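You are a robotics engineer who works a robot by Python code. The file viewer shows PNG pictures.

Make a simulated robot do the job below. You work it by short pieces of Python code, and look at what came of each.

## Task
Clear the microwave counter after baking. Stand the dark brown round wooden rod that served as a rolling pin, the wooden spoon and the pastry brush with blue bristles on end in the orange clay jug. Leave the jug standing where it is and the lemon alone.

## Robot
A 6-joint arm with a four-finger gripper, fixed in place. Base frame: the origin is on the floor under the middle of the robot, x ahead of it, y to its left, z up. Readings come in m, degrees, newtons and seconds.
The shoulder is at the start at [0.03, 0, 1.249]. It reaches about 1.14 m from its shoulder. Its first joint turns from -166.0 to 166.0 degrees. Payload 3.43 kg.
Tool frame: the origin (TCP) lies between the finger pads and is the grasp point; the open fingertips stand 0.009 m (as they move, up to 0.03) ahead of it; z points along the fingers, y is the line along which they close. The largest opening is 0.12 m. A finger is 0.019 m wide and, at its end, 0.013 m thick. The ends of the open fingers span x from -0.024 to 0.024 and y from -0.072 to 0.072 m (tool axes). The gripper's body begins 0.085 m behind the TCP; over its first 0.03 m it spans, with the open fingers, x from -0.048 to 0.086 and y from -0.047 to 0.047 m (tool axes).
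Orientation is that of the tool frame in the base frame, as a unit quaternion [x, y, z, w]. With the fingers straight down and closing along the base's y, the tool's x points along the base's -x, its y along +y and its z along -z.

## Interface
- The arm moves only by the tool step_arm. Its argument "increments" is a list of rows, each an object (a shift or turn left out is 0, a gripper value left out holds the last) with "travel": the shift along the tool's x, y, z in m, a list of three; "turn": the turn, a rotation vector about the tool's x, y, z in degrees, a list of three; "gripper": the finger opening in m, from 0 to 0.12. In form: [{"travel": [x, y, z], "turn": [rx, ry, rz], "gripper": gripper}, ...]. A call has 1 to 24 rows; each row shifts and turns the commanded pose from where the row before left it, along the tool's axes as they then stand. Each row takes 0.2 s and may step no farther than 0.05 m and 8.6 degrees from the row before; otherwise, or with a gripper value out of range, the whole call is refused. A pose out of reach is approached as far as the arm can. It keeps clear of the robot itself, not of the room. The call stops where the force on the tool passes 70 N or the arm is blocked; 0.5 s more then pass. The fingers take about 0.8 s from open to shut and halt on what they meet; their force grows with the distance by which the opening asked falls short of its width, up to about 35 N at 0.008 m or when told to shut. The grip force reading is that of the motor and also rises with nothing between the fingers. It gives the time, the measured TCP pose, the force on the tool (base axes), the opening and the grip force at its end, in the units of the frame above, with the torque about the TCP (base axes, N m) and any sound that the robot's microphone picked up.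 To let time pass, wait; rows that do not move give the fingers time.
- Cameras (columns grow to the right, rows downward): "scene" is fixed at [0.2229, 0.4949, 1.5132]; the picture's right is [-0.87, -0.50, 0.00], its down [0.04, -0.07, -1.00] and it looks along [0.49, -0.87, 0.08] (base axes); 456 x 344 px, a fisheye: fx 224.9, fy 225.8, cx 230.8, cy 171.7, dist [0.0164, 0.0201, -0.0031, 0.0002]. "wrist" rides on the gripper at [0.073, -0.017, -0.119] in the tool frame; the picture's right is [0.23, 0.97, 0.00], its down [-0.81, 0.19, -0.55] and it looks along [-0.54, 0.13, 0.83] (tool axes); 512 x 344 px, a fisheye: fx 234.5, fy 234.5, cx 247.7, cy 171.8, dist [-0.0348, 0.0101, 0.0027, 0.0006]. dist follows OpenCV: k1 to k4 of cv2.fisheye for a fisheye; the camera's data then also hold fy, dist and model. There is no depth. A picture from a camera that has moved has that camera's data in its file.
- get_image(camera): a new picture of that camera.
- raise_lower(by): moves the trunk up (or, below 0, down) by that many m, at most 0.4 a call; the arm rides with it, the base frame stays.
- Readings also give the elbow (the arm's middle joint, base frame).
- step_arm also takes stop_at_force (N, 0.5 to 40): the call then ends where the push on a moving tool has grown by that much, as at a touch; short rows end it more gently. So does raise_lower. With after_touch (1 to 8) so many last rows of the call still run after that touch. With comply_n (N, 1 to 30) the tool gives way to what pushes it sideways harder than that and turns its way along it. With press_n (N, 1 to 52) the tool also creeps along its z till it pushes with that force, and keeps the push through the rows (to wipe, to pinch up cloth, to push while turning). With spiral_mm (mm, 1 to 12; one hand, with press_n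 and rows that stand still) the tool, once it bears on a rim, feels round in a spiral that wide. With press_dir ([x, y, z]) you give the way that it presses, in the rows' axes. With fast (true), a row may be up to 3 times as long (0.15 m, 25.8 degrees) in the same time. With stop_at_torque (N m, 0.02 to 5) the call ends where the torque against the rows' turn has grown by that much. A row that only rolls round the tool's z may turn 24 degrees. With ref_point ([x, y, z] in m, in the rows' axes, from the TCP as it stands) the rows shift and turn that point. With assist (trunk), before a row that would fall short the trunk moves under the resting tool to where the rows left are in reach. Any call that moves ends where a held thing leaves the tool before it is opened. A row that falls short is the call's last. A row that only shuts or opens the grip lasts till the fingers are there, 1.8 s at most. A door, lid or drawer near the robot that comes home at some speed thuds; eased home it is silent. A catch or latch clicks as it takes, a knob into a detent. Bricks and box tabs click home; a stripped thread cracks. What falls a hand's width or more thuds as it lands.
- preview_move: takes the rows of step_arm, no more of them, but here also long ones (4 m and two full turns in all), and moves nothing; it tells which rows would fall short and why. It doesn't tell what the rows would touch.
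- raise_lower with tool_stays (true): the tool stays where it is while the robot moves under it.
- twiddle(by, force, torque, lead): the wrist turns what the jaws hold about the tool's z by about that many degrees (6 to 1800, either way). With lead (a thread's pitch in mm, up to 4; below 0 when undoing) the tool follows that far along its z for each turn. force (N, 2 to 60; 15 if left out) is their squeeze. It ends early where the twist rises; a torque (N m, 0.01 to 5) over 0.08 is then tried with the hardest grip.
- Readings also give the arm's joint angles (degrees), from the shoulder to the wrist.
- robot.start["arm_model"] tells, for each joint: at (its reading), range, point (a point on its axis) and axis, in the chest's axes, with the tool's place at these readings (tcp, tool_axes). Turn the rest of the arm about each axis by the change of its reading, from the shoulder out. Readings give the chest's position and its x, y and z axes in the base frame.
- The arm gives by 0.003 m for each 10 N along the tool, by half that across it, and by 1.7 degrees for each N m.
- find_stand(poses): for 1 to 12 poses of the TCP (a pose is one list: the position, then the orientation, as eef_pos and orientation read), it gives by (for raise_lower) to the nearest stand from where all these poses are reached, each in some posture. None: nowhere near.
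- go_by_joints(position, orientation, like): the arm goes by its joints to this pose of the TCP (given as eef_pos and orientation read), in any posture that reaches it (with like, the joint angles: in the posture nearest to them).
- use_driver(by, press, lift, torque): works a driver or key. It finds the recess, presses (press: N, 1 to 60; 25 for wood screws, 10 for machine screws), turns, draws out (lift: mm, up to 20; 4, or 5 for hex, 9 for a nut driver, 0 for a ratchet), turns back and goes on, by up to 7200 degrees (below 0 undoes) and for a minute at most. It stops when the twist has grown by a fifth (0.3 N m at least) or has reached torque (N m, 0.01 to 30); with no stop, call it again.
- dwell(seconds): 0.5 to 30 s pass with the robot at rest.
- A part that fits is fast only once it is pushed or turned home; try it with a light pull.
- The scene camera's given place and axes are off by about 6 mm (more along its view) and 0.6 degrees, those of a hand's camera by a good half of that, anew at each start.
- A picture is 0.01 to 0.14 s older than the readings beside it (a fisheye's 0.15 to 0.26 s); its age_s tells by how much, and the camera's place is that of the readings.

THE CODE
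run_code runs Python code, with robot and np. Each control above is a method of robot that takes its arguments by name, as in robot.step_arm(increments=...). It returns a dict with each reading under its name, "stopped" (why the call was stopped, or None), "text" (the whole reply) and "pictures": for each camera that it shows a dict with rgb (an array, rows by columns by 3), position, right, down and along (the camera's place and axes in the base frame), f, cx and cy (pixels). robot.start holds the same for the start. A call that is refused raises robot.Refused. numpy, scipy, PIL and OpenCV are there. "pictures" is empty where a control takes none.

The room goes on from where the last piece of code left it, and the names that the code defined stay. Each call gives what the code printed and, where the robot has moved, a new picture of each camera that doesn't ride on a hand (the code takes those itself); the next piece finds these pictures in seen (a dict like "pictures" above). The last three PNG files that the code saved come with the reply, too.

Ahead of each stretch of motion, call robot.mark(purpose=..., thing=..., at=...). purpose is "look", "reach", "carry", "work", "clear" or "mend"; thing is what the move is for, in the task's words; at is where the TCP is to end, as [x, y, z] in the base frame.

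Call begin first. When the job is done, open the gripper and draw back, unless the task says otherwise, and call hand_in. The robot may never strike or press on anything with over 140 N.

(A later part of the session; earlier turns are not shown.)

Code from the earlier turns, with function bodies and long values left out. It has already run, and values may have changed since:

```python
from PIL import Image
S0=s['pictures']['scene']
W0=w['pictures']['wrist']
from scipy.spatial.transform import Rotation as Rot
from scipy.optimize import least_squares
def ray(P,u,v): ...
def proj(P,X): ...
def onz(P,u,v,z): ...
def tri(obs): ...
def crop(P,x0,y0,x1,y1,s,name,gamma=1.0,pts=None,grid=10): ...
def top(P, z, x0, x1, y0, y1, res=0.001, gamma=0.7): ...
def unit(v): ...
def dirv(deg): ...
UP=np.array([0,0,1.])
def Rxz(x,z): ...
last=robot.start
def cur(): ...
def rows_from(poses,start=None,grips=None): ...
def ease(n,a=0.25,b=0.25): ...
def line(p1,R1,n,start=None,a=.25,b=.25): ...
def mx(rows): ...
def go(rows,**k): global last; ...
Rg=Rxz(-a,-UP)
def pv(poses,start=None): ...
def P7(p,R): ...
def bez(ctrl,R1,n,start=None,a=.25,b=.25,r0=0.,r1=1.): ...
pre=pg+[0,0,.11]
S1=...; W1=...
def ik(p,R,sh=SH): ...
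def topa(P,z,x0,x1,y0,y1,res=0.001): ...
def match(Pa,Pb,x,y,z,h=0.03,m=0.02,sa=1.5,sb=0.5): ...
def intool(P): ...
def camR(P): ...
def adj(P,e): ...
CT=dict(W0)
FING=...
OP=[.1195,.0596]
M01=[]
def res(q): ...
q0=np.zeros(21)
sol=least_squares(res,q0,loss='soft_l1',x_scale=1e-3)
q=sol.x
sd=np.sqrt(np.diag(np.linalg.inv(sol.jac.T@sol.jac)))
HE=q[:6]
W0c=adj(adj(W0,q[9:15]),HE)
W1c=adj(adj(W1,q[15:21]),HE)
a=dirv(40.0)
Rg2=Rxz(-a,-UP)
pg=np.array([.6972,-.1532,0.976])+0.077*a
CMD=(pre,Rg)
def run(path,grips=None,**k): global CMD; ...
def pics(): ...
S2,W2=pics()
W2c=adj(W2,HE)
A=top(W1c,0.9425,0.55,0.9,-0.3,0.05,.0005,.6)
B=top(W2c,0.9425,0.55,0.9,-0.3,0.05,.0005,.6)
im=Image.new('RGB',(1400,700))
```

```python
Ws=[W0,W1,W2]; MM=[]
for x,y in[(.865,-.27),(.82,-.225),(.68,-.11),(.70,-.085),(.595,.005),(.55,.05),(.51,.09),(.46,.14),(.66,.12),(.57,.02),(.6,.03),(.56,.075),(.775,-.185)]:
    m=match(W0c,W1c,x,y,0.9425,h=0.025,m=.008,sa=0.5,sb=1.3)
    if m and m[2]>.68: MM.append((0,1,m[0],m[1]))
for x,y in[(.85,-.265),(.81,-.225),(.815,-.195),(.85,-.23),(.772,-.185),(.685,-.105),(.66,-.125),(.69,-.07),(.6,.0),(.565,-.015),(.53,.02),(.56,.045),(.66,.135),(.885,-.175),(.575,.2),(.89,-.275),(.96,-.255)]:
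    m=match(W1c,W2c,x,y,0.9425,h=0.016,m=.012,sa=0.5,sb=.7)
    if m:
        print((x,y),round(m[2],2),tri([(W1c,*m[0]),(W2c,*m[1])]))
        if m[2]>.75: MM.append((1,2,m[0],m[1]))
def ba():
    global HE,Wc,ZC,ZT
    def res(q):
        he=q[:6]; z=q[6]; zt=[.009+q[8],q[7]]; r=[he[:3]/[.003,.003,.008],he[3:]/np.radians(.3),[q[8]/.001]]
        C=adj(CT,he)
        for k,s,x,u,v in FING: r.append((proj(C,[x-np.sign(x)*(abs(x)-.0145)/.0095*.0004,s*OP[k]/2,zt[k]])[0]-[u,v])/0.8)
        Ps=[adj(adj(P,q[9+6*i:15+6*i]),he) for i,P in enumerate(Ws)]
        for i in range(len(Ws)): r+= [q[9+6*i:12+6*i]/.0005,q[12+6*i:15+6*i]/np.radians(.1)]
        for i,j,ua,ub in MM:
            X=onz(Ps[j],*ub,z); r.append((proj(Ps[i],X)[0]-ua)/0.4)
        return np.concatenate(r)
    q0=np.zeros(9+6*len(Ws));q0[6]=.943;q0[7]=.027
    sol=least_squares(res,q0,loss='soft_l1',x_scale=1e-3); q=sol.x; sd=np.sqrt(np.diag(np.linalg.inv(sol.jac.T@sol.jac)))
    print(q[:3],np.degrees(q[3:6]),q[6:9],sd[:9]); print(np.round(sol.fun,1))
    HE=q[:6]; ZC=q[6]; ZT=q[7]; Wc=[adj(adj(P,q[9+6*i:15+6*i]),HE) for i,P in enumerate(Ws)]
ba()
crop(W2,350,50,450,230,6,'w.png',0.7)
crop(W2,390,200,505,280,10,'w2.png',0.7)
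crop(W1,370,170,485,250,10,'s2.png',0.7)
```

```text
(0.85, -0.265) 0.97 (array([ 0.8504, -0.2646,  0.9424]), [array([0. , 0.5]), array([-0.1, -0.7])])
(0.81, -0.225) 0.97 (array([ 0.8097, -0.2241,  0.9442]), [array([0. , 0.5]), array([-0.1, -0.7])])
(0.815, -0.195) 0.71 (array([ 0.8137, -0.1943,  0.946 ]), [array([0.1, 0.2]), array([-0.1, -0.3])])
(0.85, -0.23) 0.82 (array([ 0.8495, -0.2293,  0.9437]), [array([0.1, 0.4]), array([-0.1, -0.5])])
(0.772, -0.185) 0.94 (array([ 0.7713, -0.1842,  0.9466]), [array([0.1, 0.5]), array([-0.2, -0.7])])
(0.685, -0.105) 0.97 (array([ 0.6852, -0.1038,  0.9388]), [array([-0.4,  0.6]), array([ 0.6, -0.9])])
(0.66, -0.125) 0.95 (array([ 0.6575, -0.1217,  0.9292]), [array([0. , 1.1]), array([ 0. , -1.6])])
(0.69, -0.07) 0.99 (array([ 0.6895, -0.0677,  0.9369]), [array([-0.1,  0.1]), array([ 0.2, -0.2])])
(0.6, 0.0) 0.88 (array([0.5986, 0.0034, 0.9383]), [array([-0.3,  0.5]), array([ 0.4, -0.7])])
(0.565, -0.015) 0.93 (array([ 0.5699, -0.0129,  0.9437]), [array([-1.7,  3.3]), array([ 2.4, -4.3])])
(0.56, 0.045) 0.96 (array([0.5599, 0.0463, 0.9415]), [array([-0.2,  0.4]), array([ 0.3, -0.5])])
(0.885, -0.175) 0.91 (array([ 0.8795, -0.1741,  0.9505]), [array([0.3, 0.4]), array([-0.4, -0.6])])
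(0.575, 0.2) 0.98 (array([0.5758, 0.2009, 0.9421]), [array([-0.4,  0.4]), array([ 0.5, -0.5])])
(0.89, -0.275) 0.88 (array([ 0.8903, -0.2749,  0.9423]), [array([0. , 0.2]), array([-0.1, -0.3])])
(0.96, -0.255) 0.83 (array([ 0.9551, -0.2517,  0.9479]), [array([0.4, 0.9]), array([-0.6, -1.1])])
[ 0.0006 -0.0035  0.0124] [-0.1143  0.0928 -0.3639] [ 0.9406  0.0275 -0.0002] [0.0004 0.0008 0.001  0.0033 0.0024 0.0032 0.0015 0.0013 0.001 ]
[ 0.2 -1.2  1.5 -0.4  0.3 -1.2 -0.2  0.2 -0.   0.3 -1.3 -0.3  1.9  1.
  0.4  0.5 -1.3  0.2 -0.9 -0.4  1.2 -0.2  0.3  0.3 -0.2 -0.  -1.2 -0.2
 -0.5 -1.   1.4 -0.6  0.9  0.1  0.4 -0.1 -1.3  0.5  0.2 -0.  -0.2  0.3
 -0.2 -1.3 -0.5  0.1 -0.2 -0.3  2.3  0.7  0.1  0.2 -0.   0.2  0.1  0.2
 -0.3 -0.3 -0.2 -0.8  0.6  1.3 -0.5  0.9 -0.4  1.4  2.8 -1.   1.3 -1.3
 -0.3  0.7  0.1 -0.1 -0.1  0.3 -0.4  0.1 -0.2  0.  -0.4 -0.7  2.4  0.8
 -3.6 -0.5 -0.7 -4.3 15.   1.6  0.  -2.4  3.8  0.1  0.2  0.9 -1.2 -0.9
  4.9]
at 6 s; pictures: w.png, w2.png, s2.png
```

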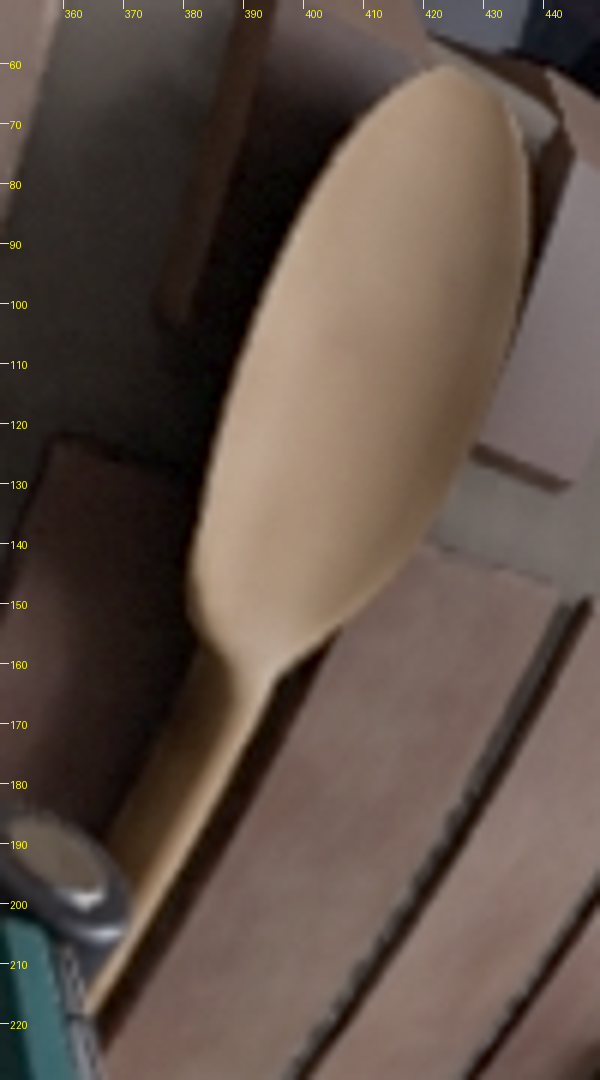

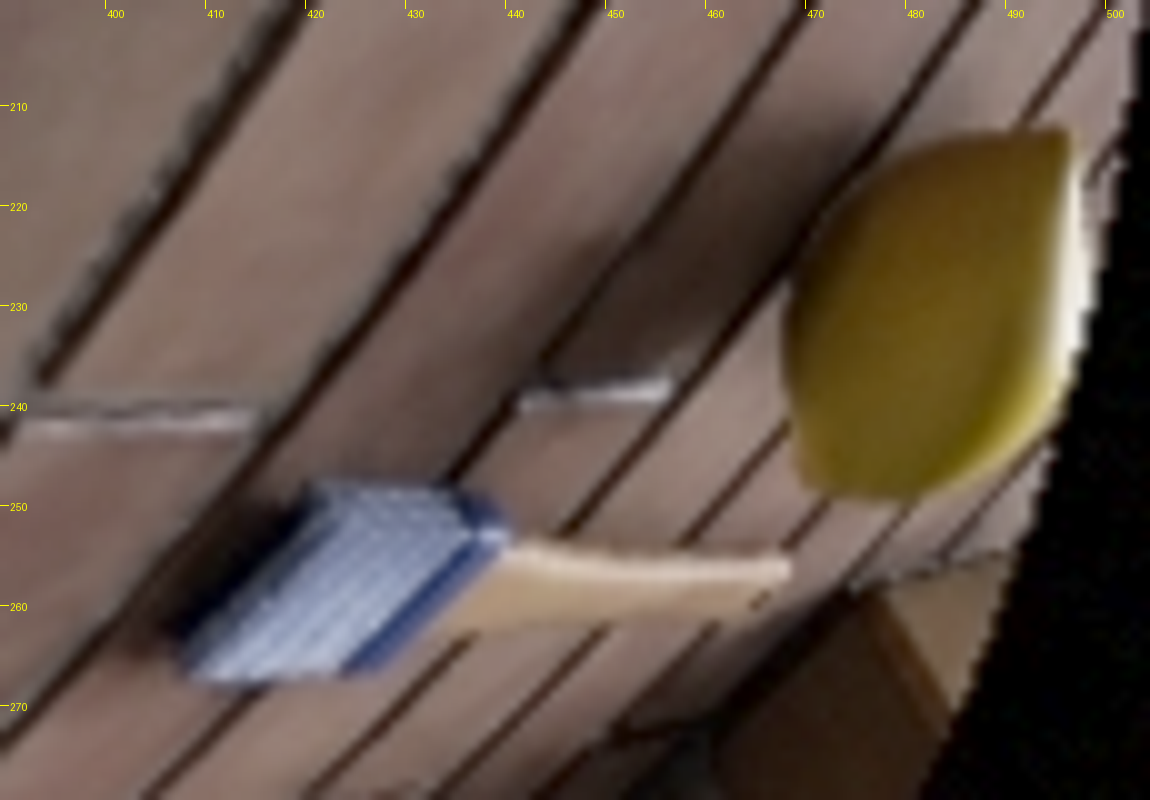

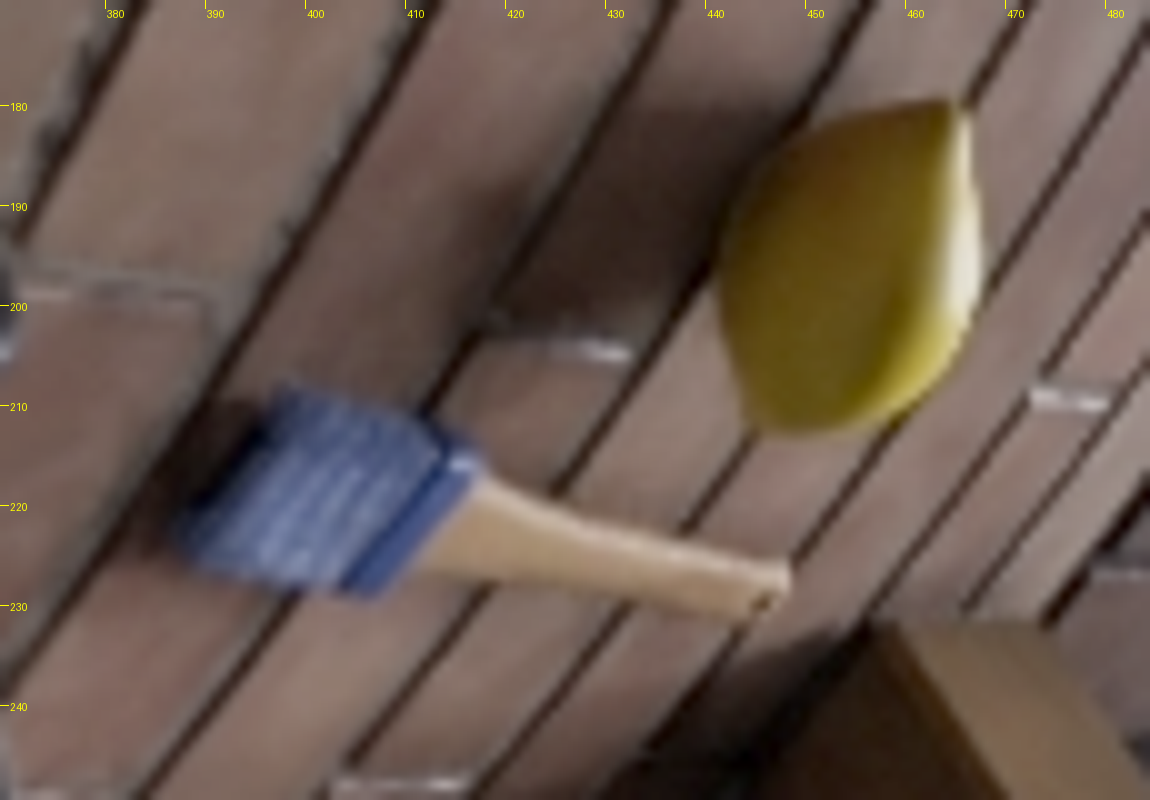

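```python
run([(pg+[0,0,.003],Rg2),(pg,Rg2),(pg,Rg2),(pg,Rg2)],grips=[.05,.04,0,0])
S3,W3=pics(); W3c=adj(W3,HE)
crop(W3,0,0,512,344,3,'w.png',0.6,grid=20,pts=proj(W3c,[[.6972,-.1532,.956],[.9205,.0345,.956]]))
# scene camera on the counter plane
SM=[]
for x,y in[(.865,-.27),(.82,-.225),(.78,-.18),(.70,-.11),(.995,-.215),(1.03,-.28),(.9,-.14),(.98,.0),(1.05,-.15)]:
    m=match(S0,Wc[0],x,y,ZC,h=0.035,m=.025,sa=0.5,sb=2)
    if m: print((x,y),round(m[2],2),proj(S0,onz(Wc[0],*m[1],ZC))[0]-m[0])
print(proj(S0,[[.6972,-.1532,.955],[.9205,.0345,.955]])-[[207,329],[134,329]])
def tips(W,S):
    p,R=W['tcp']; return proj(S,p+R.apply([[x,s*W['op']/2,.009 if W['op']>.11 else .0275] for x in(-.024,.024) for s in(-1,1)]))
crop(S0,230,190,290,260,9,'a.png',.7,tips(W0,S0));W1['op']=.0596;crop(S1,160,274,220,344,9,'b.png',.7,tips(W1,S1))
im=Image.new('RGB',(1080,630));im.paste(Image.open('a.png'),(0,0));im.paste(Image.open('b.png'),(540,0));im.save('w2.png')
import os; os.remove('a.png'); os.remove('b.png')
```

```text
max row (np.float64(0.005), np.float64(0.0))
time_s: 7.8
eef_pos: [0.7545, -0.1026, 0.9764]
orientation: [-0.343, 0.939, 0.001, 0.0]
wrist_force: [0.3, -0.8, 1.6]
mean force: [1.2, -0.32, 0.81]
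ft_torque: [-0.05, -0.03, -0.02]
opening: 0.028
grip_force: 34.8
joint angles: [8.2, 55.7, 0.0, 132.6, 0.1, 89.6, -48.3]
elbow: [0.3707, -0.0498, 1.4844]
joints allow a turn about the tool's z of: [220.0, -120.0]
trunk travel left (down, up): [-0.236, 0.304]
chest position: [0.0044, 0.0005, 1.248]
chest axes: [[1.0, 0.0, -0.004], [0.0, 1.0, 0.0], [0.004, 0.0, 1.0]]
cmd [ 0.7562 -0.1037  0.976 ] err [-0.0017  0.0011  0.0004] [0.1077 0.0392 0.1327]
(0.865, -0.27) 0.86 [1.3224 0.031 ]
(0.82, -0.225) 0.66 [0.8112 0.3091]
(0.78, -0.18) 0.83 [0.9624 2.2113]
(0.995, -0.215) 0.83 [-0.3565 -0.2429]
(1.03, -0.28) 0.54 [0.2504 1.2928]
(0.9, -0.14) 0.55 [ 0.0768 -0.602 ]
(0.98, 0.0) 0.97 [-1.1086 -0.2447]
(1.05, -0.15) 0.62 [ 5.3768 -0.0045]
[[ 0.9182 -0.3579]
 [ 0.8538 -0.4459]]
Traceback (most recent call last):
  File "code13", line 13, in <module>
    crop(S0,230,190,290,260,9,'a.png',.7,tips(W0,S0));W1['op']=.0596;crop(S1,160,274,220,344,9,'b.png',.7,tips(W1,S1))
                                         ~~~~^^^^^^^
  File "code13", line 12, in tips
    p,R=W['tcp']; return proj(S,p+R.apply([[x,s*W['op']/2,.009 if W['op']>.11 else .0275] for x in(-.024,.024) for s in(-1,1)]))
                                                ~^^^^^^
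KeyError: 'op'
at 8 s; pictures: scene, w.png
```

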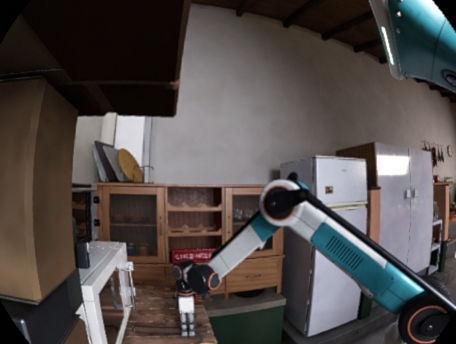

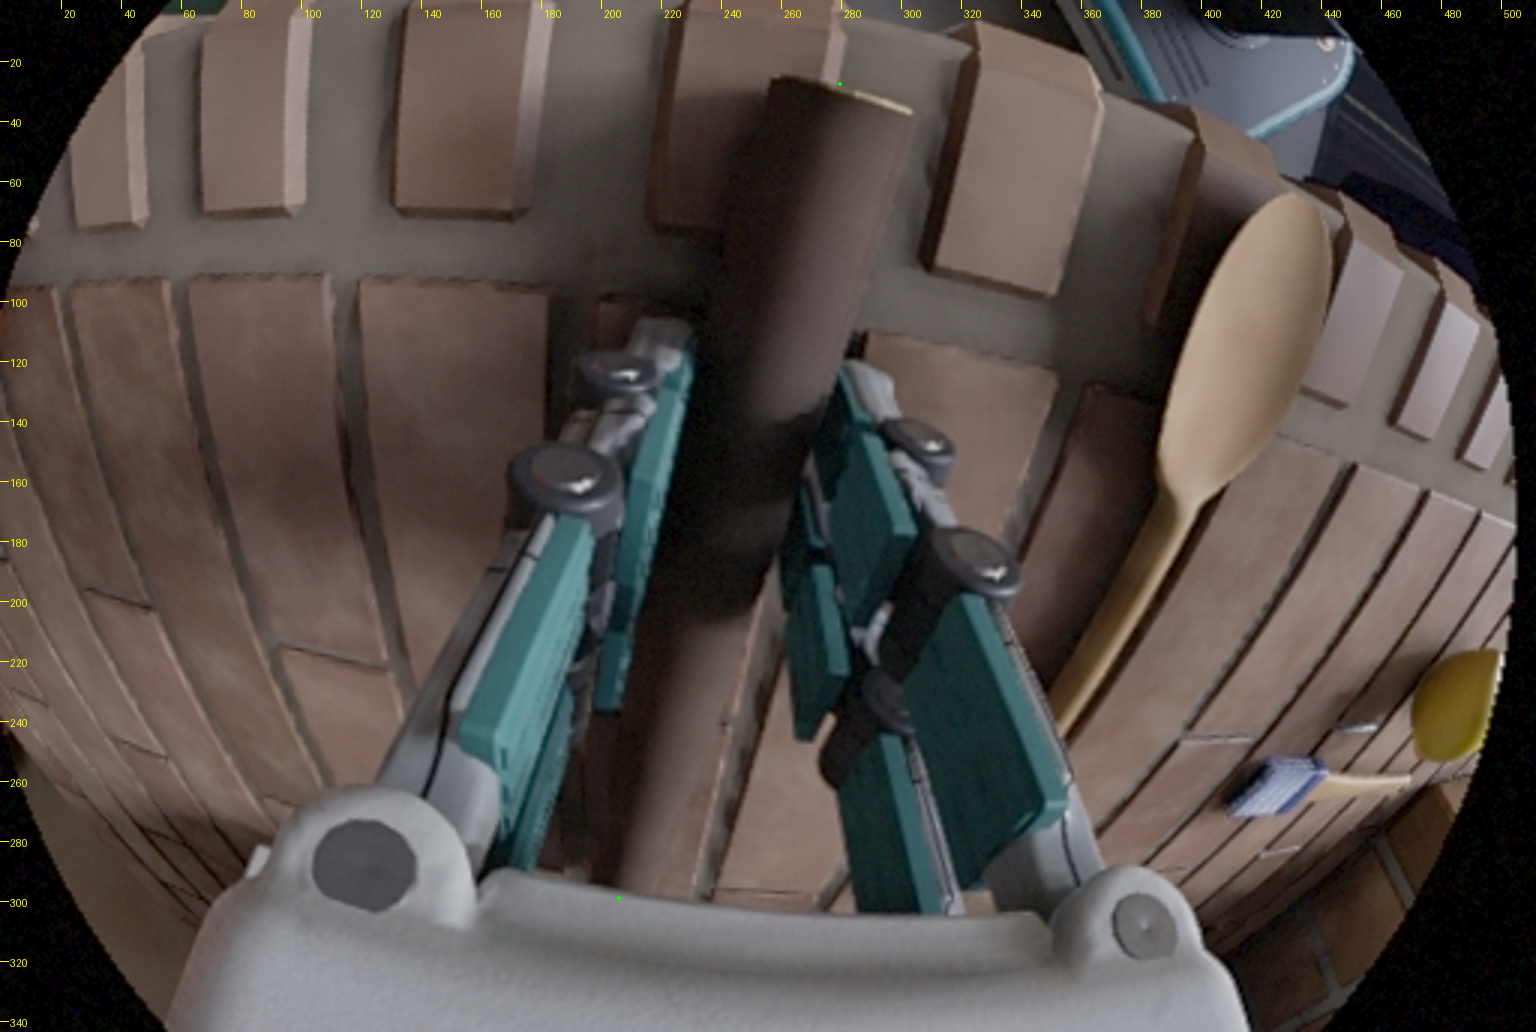

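```python
import os
SE=np.array([0,0,0,0.2/225,0.8/225,0]); Sc=adj(S0,SE)
print(proj(Sc,[[.6972,-.1532,.955],[.9205,.0345,.955]])-[[207,329],[134,329]])
print('jug rim',tri([(Wc[0],127.5,236),(Sc,188.7,269)]))
J=tri([(Wc[0],127.5,236),(Sc,188.7,269)])[0]
def circ(c,r,n=40): t=np.linspace(0,2*np.pi,n,endpoint=False); return np.array(c)+r*np.stack([np.cos(t),np.sin(t),0*t],1)
def jugpts(J): return np.vstack([circ(J,.05),circ([J[0],J[1],ZC+.06],.055,24),circ([J[0],J[1],ZC],.035,16)])
def side(names,out):
    ims=[Image.open(n).copy() for n in names]; im=Image.new('RGB',(sum(i.width for i in ims),max(i.height for i in ims))); x=0
    for i,n in zip(ims,names): im.paste(i,(x,0)); x+=i.width; os.remove(n)
    im.save(out)
crop(W0,100,175,180,260,10,'a.png',.8,proj(Wc[0],jugpts(J)));crop(S0,170,258,212,311,16,'b.png',.8,proj(Sc,jugpts(J)));side(['a.png','b.png'],'w.png')
b=dirv(-52); Rj=Rxz(UP,b)
hov=np.array([J[0],J[1],J[2]+.215+.045])-(0.02+0.06)*b
path=bez([pg+[0,0,.22],hov-.1*b,hov],Rj,22,CMD,.15,.25,r0=.1,r1=.97)
for p,R in path: print(p,p+R.apply([-.215,0,.02]),p+R.apply([.077,0,.02]),ik(p,R)[0])
rows=rows_from(path,CMD); print(mx(rows),robot.preview_move(increments=rows)['text'])
print(pv([path[3],path[7],path[11],path[15],path[-1],(hov+.06*b-[0,0,.03],Rj),(hov+.06*b-[0,0,.22],Rj)],CMD))
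```

```text
[[ 0.2298 -0.1239]
 [ 0.1387 -0.1458]]
jug rim (array([ 0.9286, -0.3318,  1.1167]), [array([-0. ,  0.6]), array([0.2, 0.3])])
[ 0.7562 -0.1037  0.9835] [0.9209 0.0345 0.9635] [ 0.6972 -0.1532  0.9635] [  8.   56.2 131.5   0.   90.  -48. ]
[ 0.7564 -0.104   0.999 ] [0.9211 0.0342 0.979 ] [ 0.6974 -0.1535  0.979 ] [  8.1  54.8 130.2   0.   90.  -48.1]
[ 0.7571 -0.105   1.0224] [0.9218 0.0332 1.0024] [ 0.6981 -0.1545  1.0024] [  8.1  52.8 127.9   0.   90.  -48.1]
[ 0.7584 -0.1068  1.0486] [0.9132 0.0395 1.0131] [ 0.7028 -0.1619  1.0342] [  6.4  50.7 125.5  -5.6  89.8 -50.3]
[ 0.7604 -0.1095  1.0746] [0.9036 0.0431 1.0217] [ 0.7089 -0.1697  1.067 ] [  4.6  48.8 123.3 -11.7  89.5 -52.7]
[ 0.7629 -0.1131  1.1006] [0.894  0.0432 1.0298] [ 0.716  -0.1773  1.1001] [  3.   47.3 121.4 -17.7  89.  -55.3]
[ 0.7661 -0.1174  1.1263] [0.8847 0.0396 1.0375] [ 0.724  -0.1846  1.1333] [  1.4  45.9 119.8 -23.7  88.5 -57.9]
[ 0.7699 -0.1227  1.1518] [0.8759 0.0324 1.0453] [ 0.733  -0.1916  1.1664] [  0.1  44.6 118.5 -29.7  87.7 -60.8]
[ 0.7743 -0.1288  1.177 ] [0.8678 0.0214 1.0532] [ 0.7428 -0.1983  1.1993] [ -1.   43.5 117.5 -35.6  86.6 -63.7]
[ 0.7795 -0.1359  1.2018] [0.8606 0.0068 1.0616] [ 0.7533 -0.2048  1.2317] [ -2.   42.4 116.8 -41.4  85.1 -66.8]
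[ 0.7853 -0.1439  1.2262] [ 0.8547 -0.0113  1.0705] [ 0.7646 -0.211   1.2635] [ -2.6  41.5 116.5 -47.1  83.2 -70. ]
[ 0.7919 -0.1529  1.25  ] [ 0.8502 -0.0328  1.0802] [ 0.7765 -0.217   1.2945] [ -3.   40.5 116.4 -52.7  80.9 -73.3]
[ 0.7994 -0.1631  1.273 ] [ 0.8473 -0.0577  1.0908] [ 0.7891 -0.2231  1.3243] [ -3.   39.6 116.5 -58.1  78.  -76.5]
[ 0.8078 -0.1744  1.2952] [ 0.8465 -0.0857  1.1022] [ 0.8023 -0.2293  1.3526] [ -2.7  38.9 116.9 -63.4  74.5 -79.6]
[ 0.8173 -0.1872  1.3162] [ 0.8479 -0.1167  1.1144] [ 0.8163 -0.2359  1.3791] [ -2.   38.2 117.4 -68.5  70.3 -82.5]
[ 0.8279 -0.2014  1.3356] [ 0.8517 -0.1506  1.127 ] [ 0.831  -0.2431  1.4032] [ -0.9  37.8 118.  -73.5  65.5 -85.2]
[ 0.8399 -0.2174  1.3526] [ 0.8584 -0.1873  1.1396] [ 0.8466 -0.2513  1.4243] [  0.7  37.7 118.7 -78.5  60.1 -87.5]
[ 0.852  -0.2333  1.3651] [ 0.8671 -0.2225  1.15  ] [ 0.8614 -0.2598  1.4395] [  2.4  38.  119.5 -83.2  54.7 -89. ]
[ 0.8626 -0.2471  1.3723] [ 0.8758 -0.2518  1.1569] [ 0.8738 -0.2674  1.4484] [  4.1  38.6 120.2 -87.1  50.1 -89.8]
[ 0.871  -0.2579  1.3756] [ 0.8833 -0.2737  1.1606] [ 0.8833 -0.2737  1.4526] [  5.4  39.4 120.7 -90.   46.6 -90. ]
[ 0.8766 -0.2652  1.3766] [ 0.8889 -0.281   1.1616] [ 0.8889 -0.281   1.4536] [  5.9  40.  119.9 -90.   46.1 -90. ]
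[ 0.8794 -0.2687  1.3767] [ 0.8917 -0.2845  1.1617] [ 0.8917 -0.2845  1.4537] [  6.2  40.4 119.6 -90.   45.8 -90. ]
(np.float64(0.0263), np.float64(7.41)) every row is in reach
every row is in reach
at 8 s; pictures: scene, w.png
```

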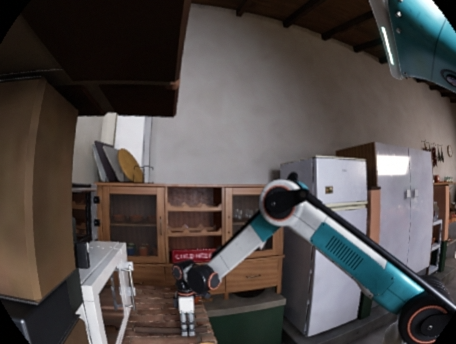

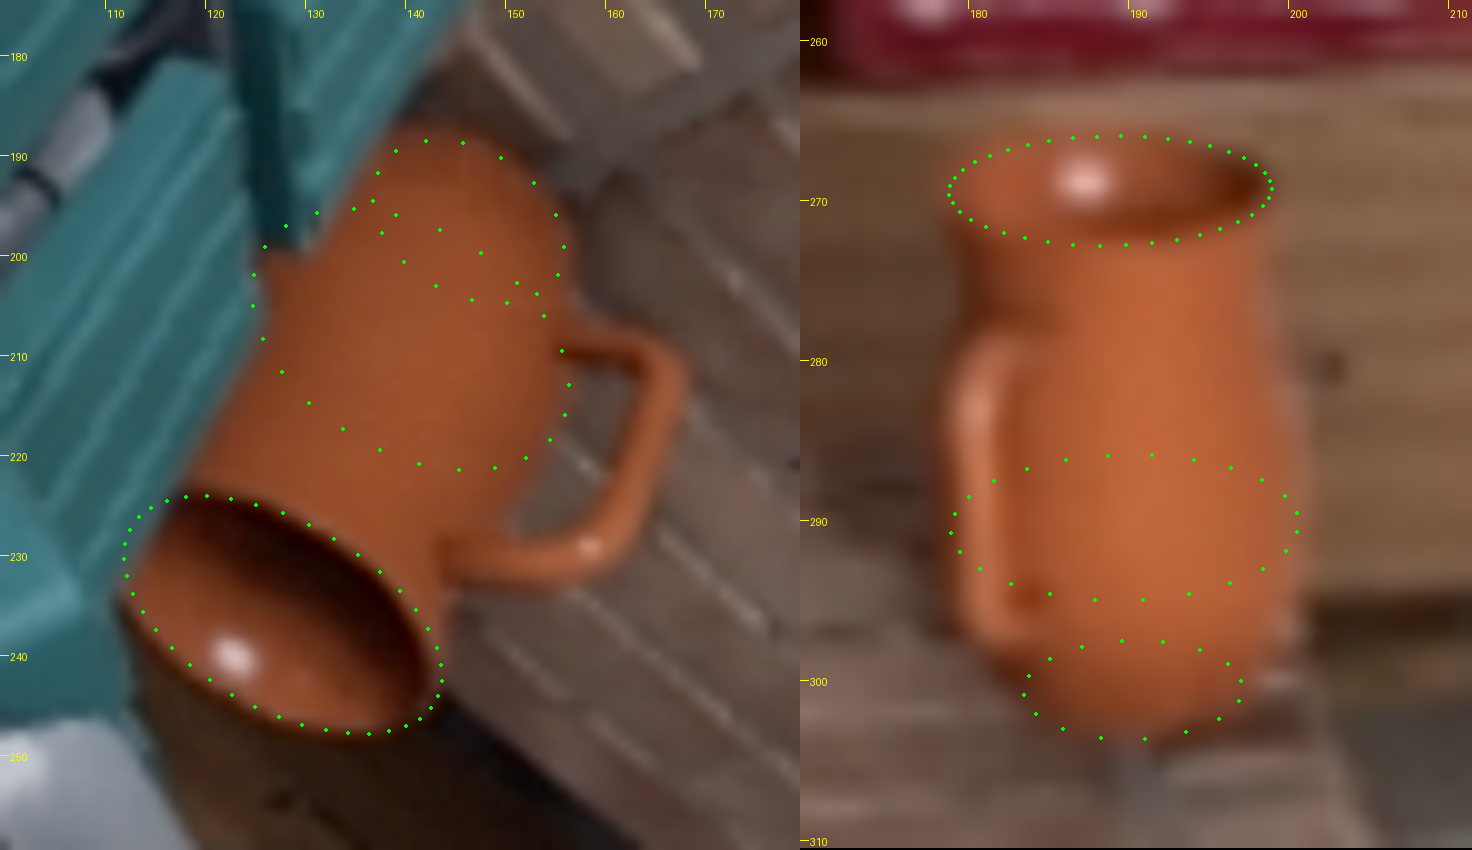

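```python
robot.mark(purpose='carry',thing='dark brown round wooden rod',at=[float(v) for v in np.array([J[0],J[1],1.165])-.015*b])
run(path)
S4,W4=pics(); W4c=adj(W4,HE); p,R=cur()
rodp=p+R.apply([[-.215,0,.02],[.077,0,.02]])
crop(W4,0,0,512,344,3,'w.png',0.6,grid=20,pts=proj(W4c,np.vstack([circ(J,.05),rodp])))
crop(S4,140,170,260,320,7,'s2.png',.7,proj(Sc,np.vstack([circ(J,.05),rodp])))
```

```text
max row (np.float64(0.0263), np.float64(7.41))
time_s: 12.8
eef_pos: [0.8772, -0.2691, 1.3779]
orientation: [0.636, -0.31, 0.635, 0.31]
wrist_force: [0.7, 0.3, -0.7]
ft_torque: [0.05, 0.01, -0.03]
opening: 0.028
grip_force: 34.8
joint angles: [6.4, 39.2, 0.0, 119.7, -90.1, 45.6, -89.7]
elbow: [0.292, -0.0282, 1.5695]
joints allow a turn about the tool's z of: [260.0, -80.0]
trunk travel left (down, up): [-0.236, 0.304]
chest position: [0.0044, 0.0005, 1.248]
chest axes: [[1.0, 0.0, -0.004], [0.0, 1.0, 0.0], [0.004, 0.0, 1.0]]
cmd [ 0.8794 -0.2687  1.3767] err [-0.0022 -0.0004  0.0012] [ 0.0355  0.0728 -0.0067]
at 13 s; pictures: scene, w.png, s2.png
```

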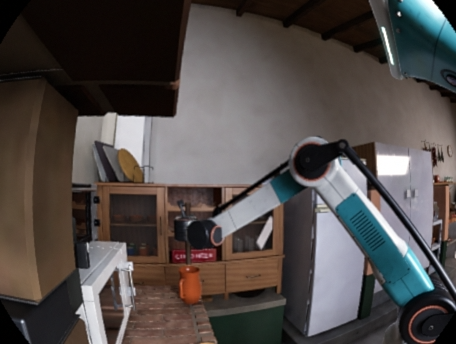

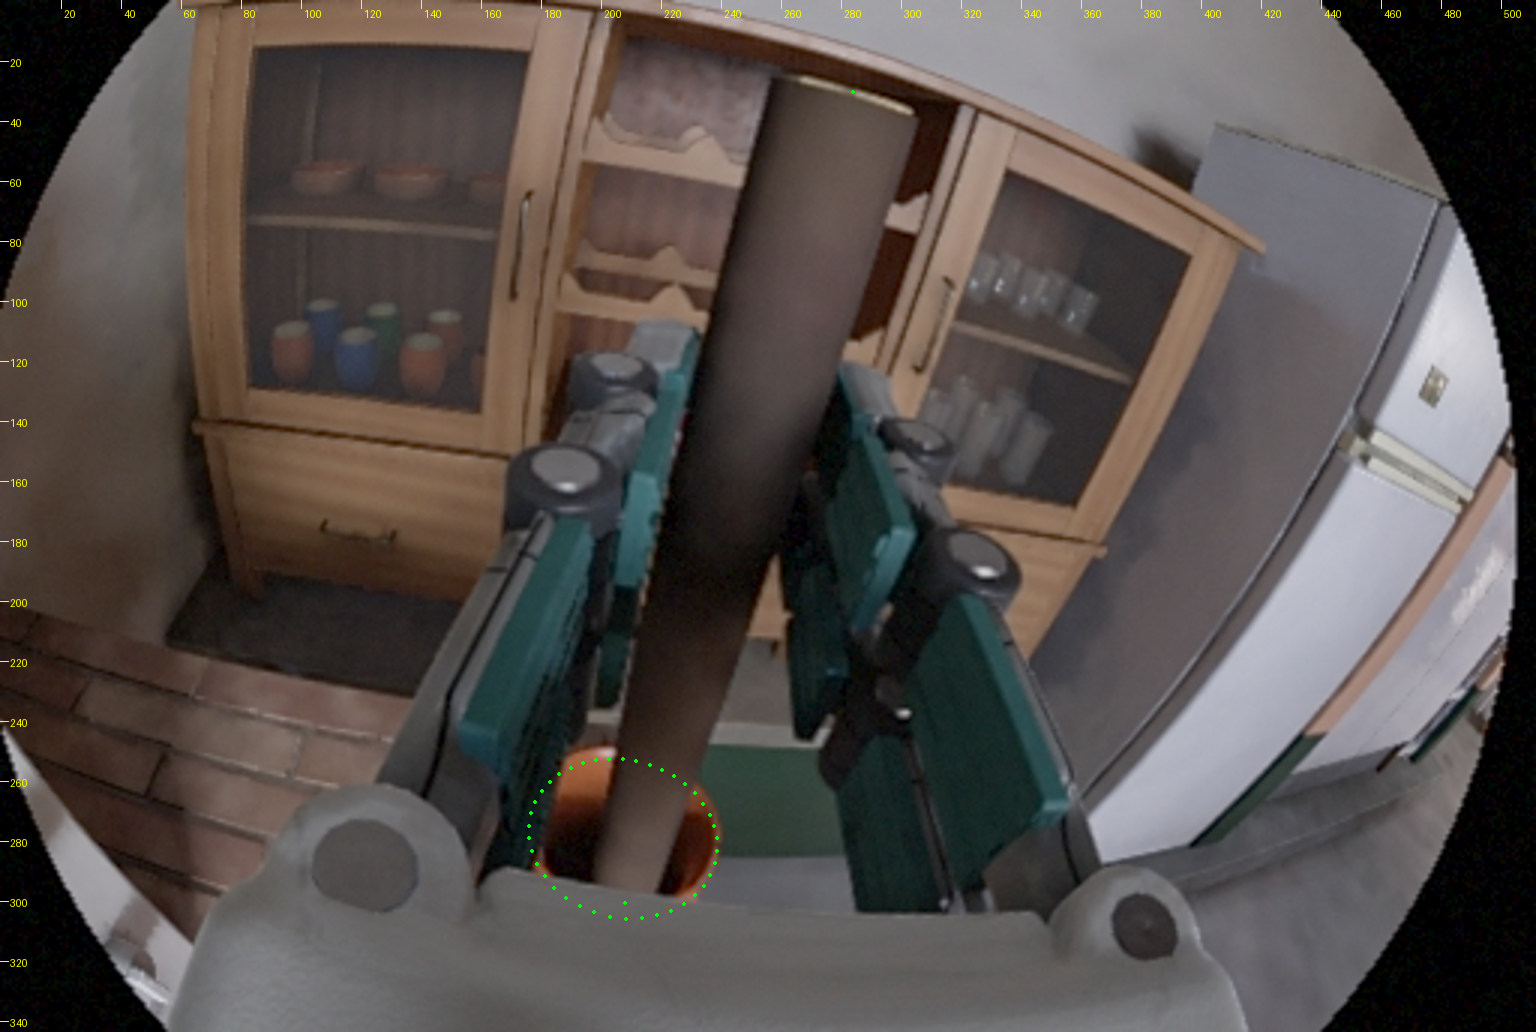

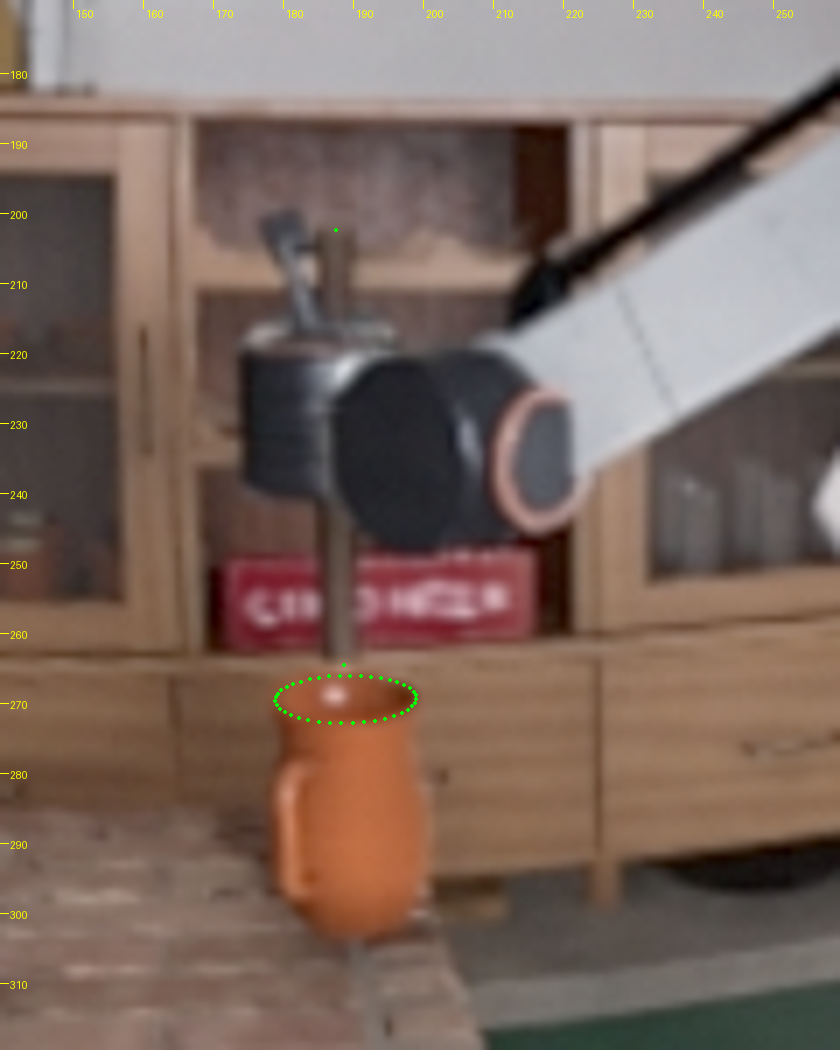

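```python
crop(W4,165,235,255,315,13,'w.png',0.6,grid=10,pts=proj(W4c,circ(J,.05)))
```

```text
at 13 s; pictures: w.png
```

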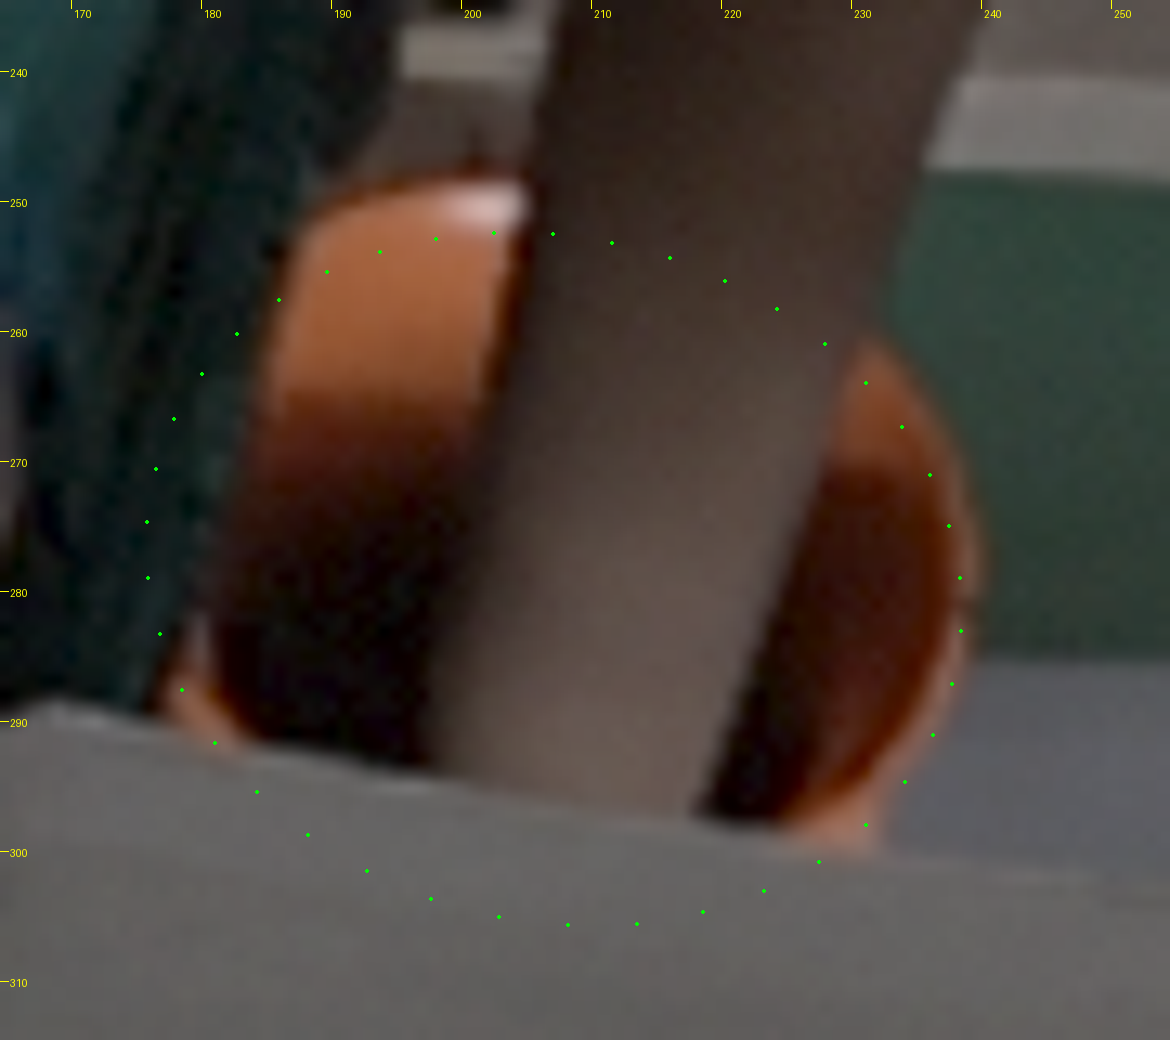

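```python
RIM=[(W4c,[(189,250.5),(195,248.5),(202,247.8),(231.5,260),(236,265.5),(239.2,272),(240.3,279),(239,286.5),(236,291.5),(177,288.5)]),
(Wc[0],[(111.5,235),(116,241),(122,245),(133,248),(141,246.5),(143.8,240),(122,223),(131,226)]),(Sc,[(178.2,269),(199,269),(188.5,265.7),(189,273)])]
def rimres(q):
    r=[]
    for P,pts in RIM:
        c=proj(P,circ(q[:3],q[3],1500))
        for u in pts: r.append(np.linalg.norm(c-u,axis=1).min()*np.sign(np.linalg.norm(onz(P,*u,q[2])-q[:3])-q[3]))
    return r
so=least_squares(rimres,[*J,.05],diff_step=1e-3); print(so.x,np.round(so.fun,1))
J=so.x[:3]; 
# rod in the hand
C=adj(CT,HE)
edges=[(-1,256,28),(-1,206.5,238),(-1,201,268),(-1,196.8,293),(1,304.5,39),(1,238.5,239),(1,231.5,259.5),(1,218,296)]
def rr(q):
    o=np.array([0,q[0],q[1]]); d=unit([1,q[2],q[3]]); r=[]
    for s,u,v in edges:
        n=unit(np.cross(ray(C,u,v),d)); r.append(abs((o-C['position'])@n)-0.0145)
    return np.array(r)*1000
so=least_squares(rr,[0,.02,0,0]);print(so.x,so.fun)
prof=[(0,.035),(.015,.044),(.035,.053),(.06,.057),(.09,.054),(.12,.047),(.145,.044),(.16,.046),(.176,.052)]
pts=np.vstack([circ([J[0],J[1],ZC+h],r,30) for h,r in prof])
crop(W0,100,175,180,260,10,'a.png',.8,proj(Wc[0],pts));crop(W1,0,15,80,160,6,'b.png',.8,proj(Wc[1],pts));crop(S0,174,260,206,311,16,'c.png',.8,proj(Sc,pts));side(['a.png','b.png','c.png'],'w.png')
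```

```text
[ 0.9349 -0.3373  1.1119  0.055 ] [-0.1  0.1 -0.1 -0.4 -0.2  0.1  0.2  0.2 -0.3  0.4  0.1  0.6  0.4 -0.3
 -0.7 -0.1  0.   0.3 -0.2 -0.5  0.3 -0.5]
[0.0017 0.0359 0.0061 0.0023] [-0.0914  0.1736  0.0819 -0.1692 -0.0621 -0.0206  0.2225 -0.145 ]
at 13 s; pictures: w.png
```

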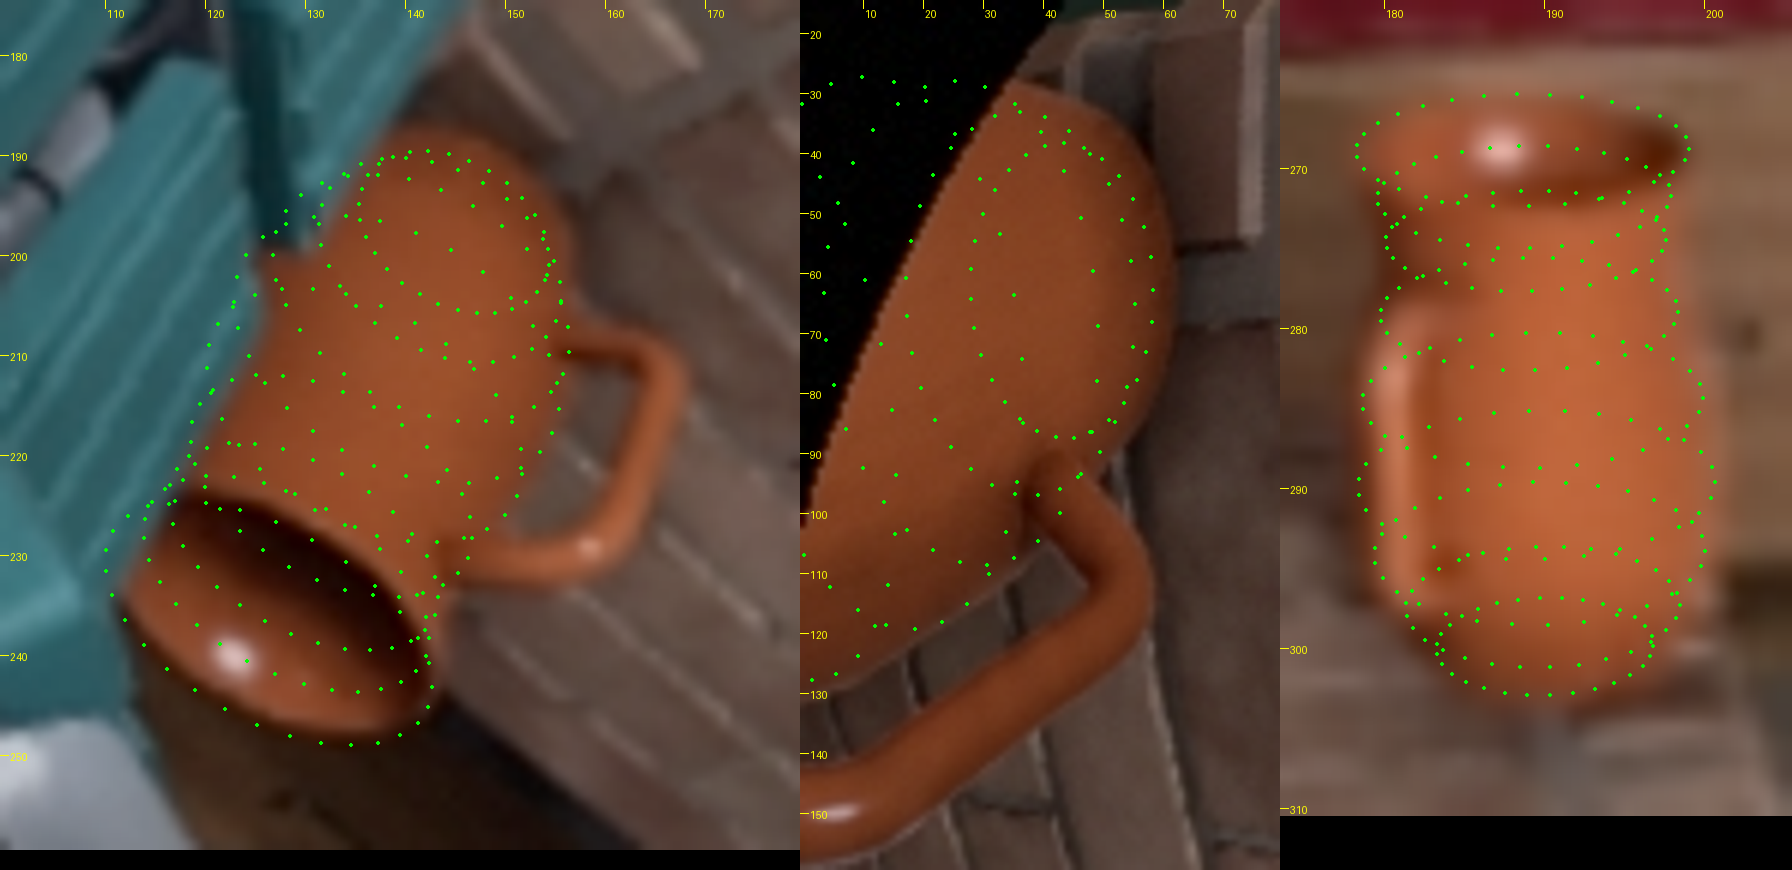

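```python
IH=[0.005,.015,.035,.06,.09,.12,.14,.155,.171]; IR=[.034,.042,.051,.055,.052,.045,.043,.045,.051]
def lean(e,deg,R): return Rot.from_rotvec(np.cross(UP,e)*np.radians(deg))*R
def clearance(p,R,t0,t1,rad):
    P=p+R.apply(np.linspace(t0,t1,80)); r=np.linalg.norm(P[:,:2]-J[:2],axis=1); h=P[:,2]-ZC
    c=np.where(h<=.171,np.interp(h,IH,IR)-r,np.hypot(h-.171,r-.051))-rad; return round(c.min(),4)
def tippath(tip,ctrl,R1,n,a=.25,b=.3,r0=0,r1=1):
    pa=bez(ctrl,R1,n,(CMD[0]+CMD[1].apply(tip),CMD[1]),a,b,r0,r1); return [(p-R.apply(tip),R) for p,R in pa]
def Jz(z): return np.array([J[0],J[1],z])
tip=np.array([-.215,0,.021]); e1=dirv(-10); Rr=lean(e1,7,Rj)
path=tippath(tip,[Jz(1.165)+.01*e1+.01*b,Jz(1.15)+.012*e1+.005*b,Jz(1.10)+.012*e1,Jz(.964)+.008*e1],Rr,15,r0=.2)
print([clearance(p,R,tip,[.077,0,.021],.013) for p,R in path]); print(path[-1][0],ik(*path[-1]))
t=robot.preview_move(increments=rows_from(path,CMD))['text'];print(t)
if t.startswith('every') and min(clearance(p,R,tip,[.077,0,.021],.013) for p,R in path)>.004:
    r=run(path)
    if not r['stopped'] and np.linalg.norm(r['wrist_force'])<3:
        run(line(CMD[0]-[0,0,.024],Rr,10,CMD,0,0),stop_at_force=2.0)
    S5,W5=pics(); W5c=adj(W5,HE); p,R=cur(); print('tip',p+R.apply(tip))
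    crop(W5,0,0,512,344,3,'w.png',0.6,grid=20,pts=proj(W5c,circ(J,.055)))
```

```text
[np.float64(0.0385), np.float64(0.0375), np.float64(0.0395), np.float64(0.0464), np.float64(0.0414), np.float64(0.028), np.float64(0.0214), np.float64(0.0181), np.float64(0.0172), np.float64(0.0159), np.float64(0.0139), np.float64(0.0117), np.float64(0.0097), np.float64(0.0083), np.float64(0.0077)]
[ 0.9558 -0.3267  1.1793] (array([   9.8,   65. ,  125.7,  -82.3,   42.7, -100.4]), array([ 0.402, -0.065,  1.426]), array([ 0.807, -0.135,  1.201]))
every row is in reach
max row (np.float64(0.0237), np.float64(0.76))
time_s: 16.0
eef_pos: [0.9542, -0.3263, 1.1785]
orientation: [0.677, -0.299, 0.593, 0.318]
wrist_force: [0.0, -0.4, -1.6]
ft_torque: [-0.01, -0.01, -0.01]
opening: 0.028
grip_force: 34.7
joint angles: [10.0, 63.5, 0.0, 126.3, -82.2, 42.4, -100.0]
elbow: [0.396, -0.0654, 1.4347]
joints allow a turn about the tool's z of: [270.0, -70.0]
trunk travel left (down, up): [-0.236, 0.304]
chest position: [0.0052, 0.0003, 1.2489]
chest axes: [[1.0, 0.0, -0.0046], [0.0, 1.0, 0.0004], [0.0046, -0.0004, 1.0]]
cmd [ 0.9558 -0.3267  1.1793] err [-0.0016  0.0004 -0.0008] [ 0.3947 -0.1004  0.1517]
max row (np.float64(0.0024), np.float64(0.0))
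time_s: 18.5
eef_pos: [0.9544, -0.3254, 1.1601]
orientation: [0.677, -0.299, 0.592, 0.319]
wrist_force: [0.9, 0.2, 0.1]
ft_torque: [0.06, -0.02, -0.01]
opening: 0.028
grip_force: 35.0
joint angles: [9.9, 65.3, 0.0, 127.7, -82.2, 42.5, -100.0]
elbow: [0.4047, -0.0663, 1.4243]
joints allow a turn about the tool's z of: [270.0, -70.0]
trunk travel left (down, up): [-0.236, 0.304]
chest position: [0.0051, 0.0004, 1.2489]
chest axes: [[1.0, 0.0, -0.0045], [0.0, 1.0, 0.0003], [0.0045, -0.0003, 1.0]]
stopped in row 10: the force on the tool changed by as much as was asked; the commanded pose now lies on the row's line, as far along as the tool got
cmd [ 0.9544 -0.3254  1.1601] err [0. 0. 0.] [0. 0. 0.]
tip [ 0.9414 -0.3361  0.9447]
at 18 s; pictures: scene, w.png
```

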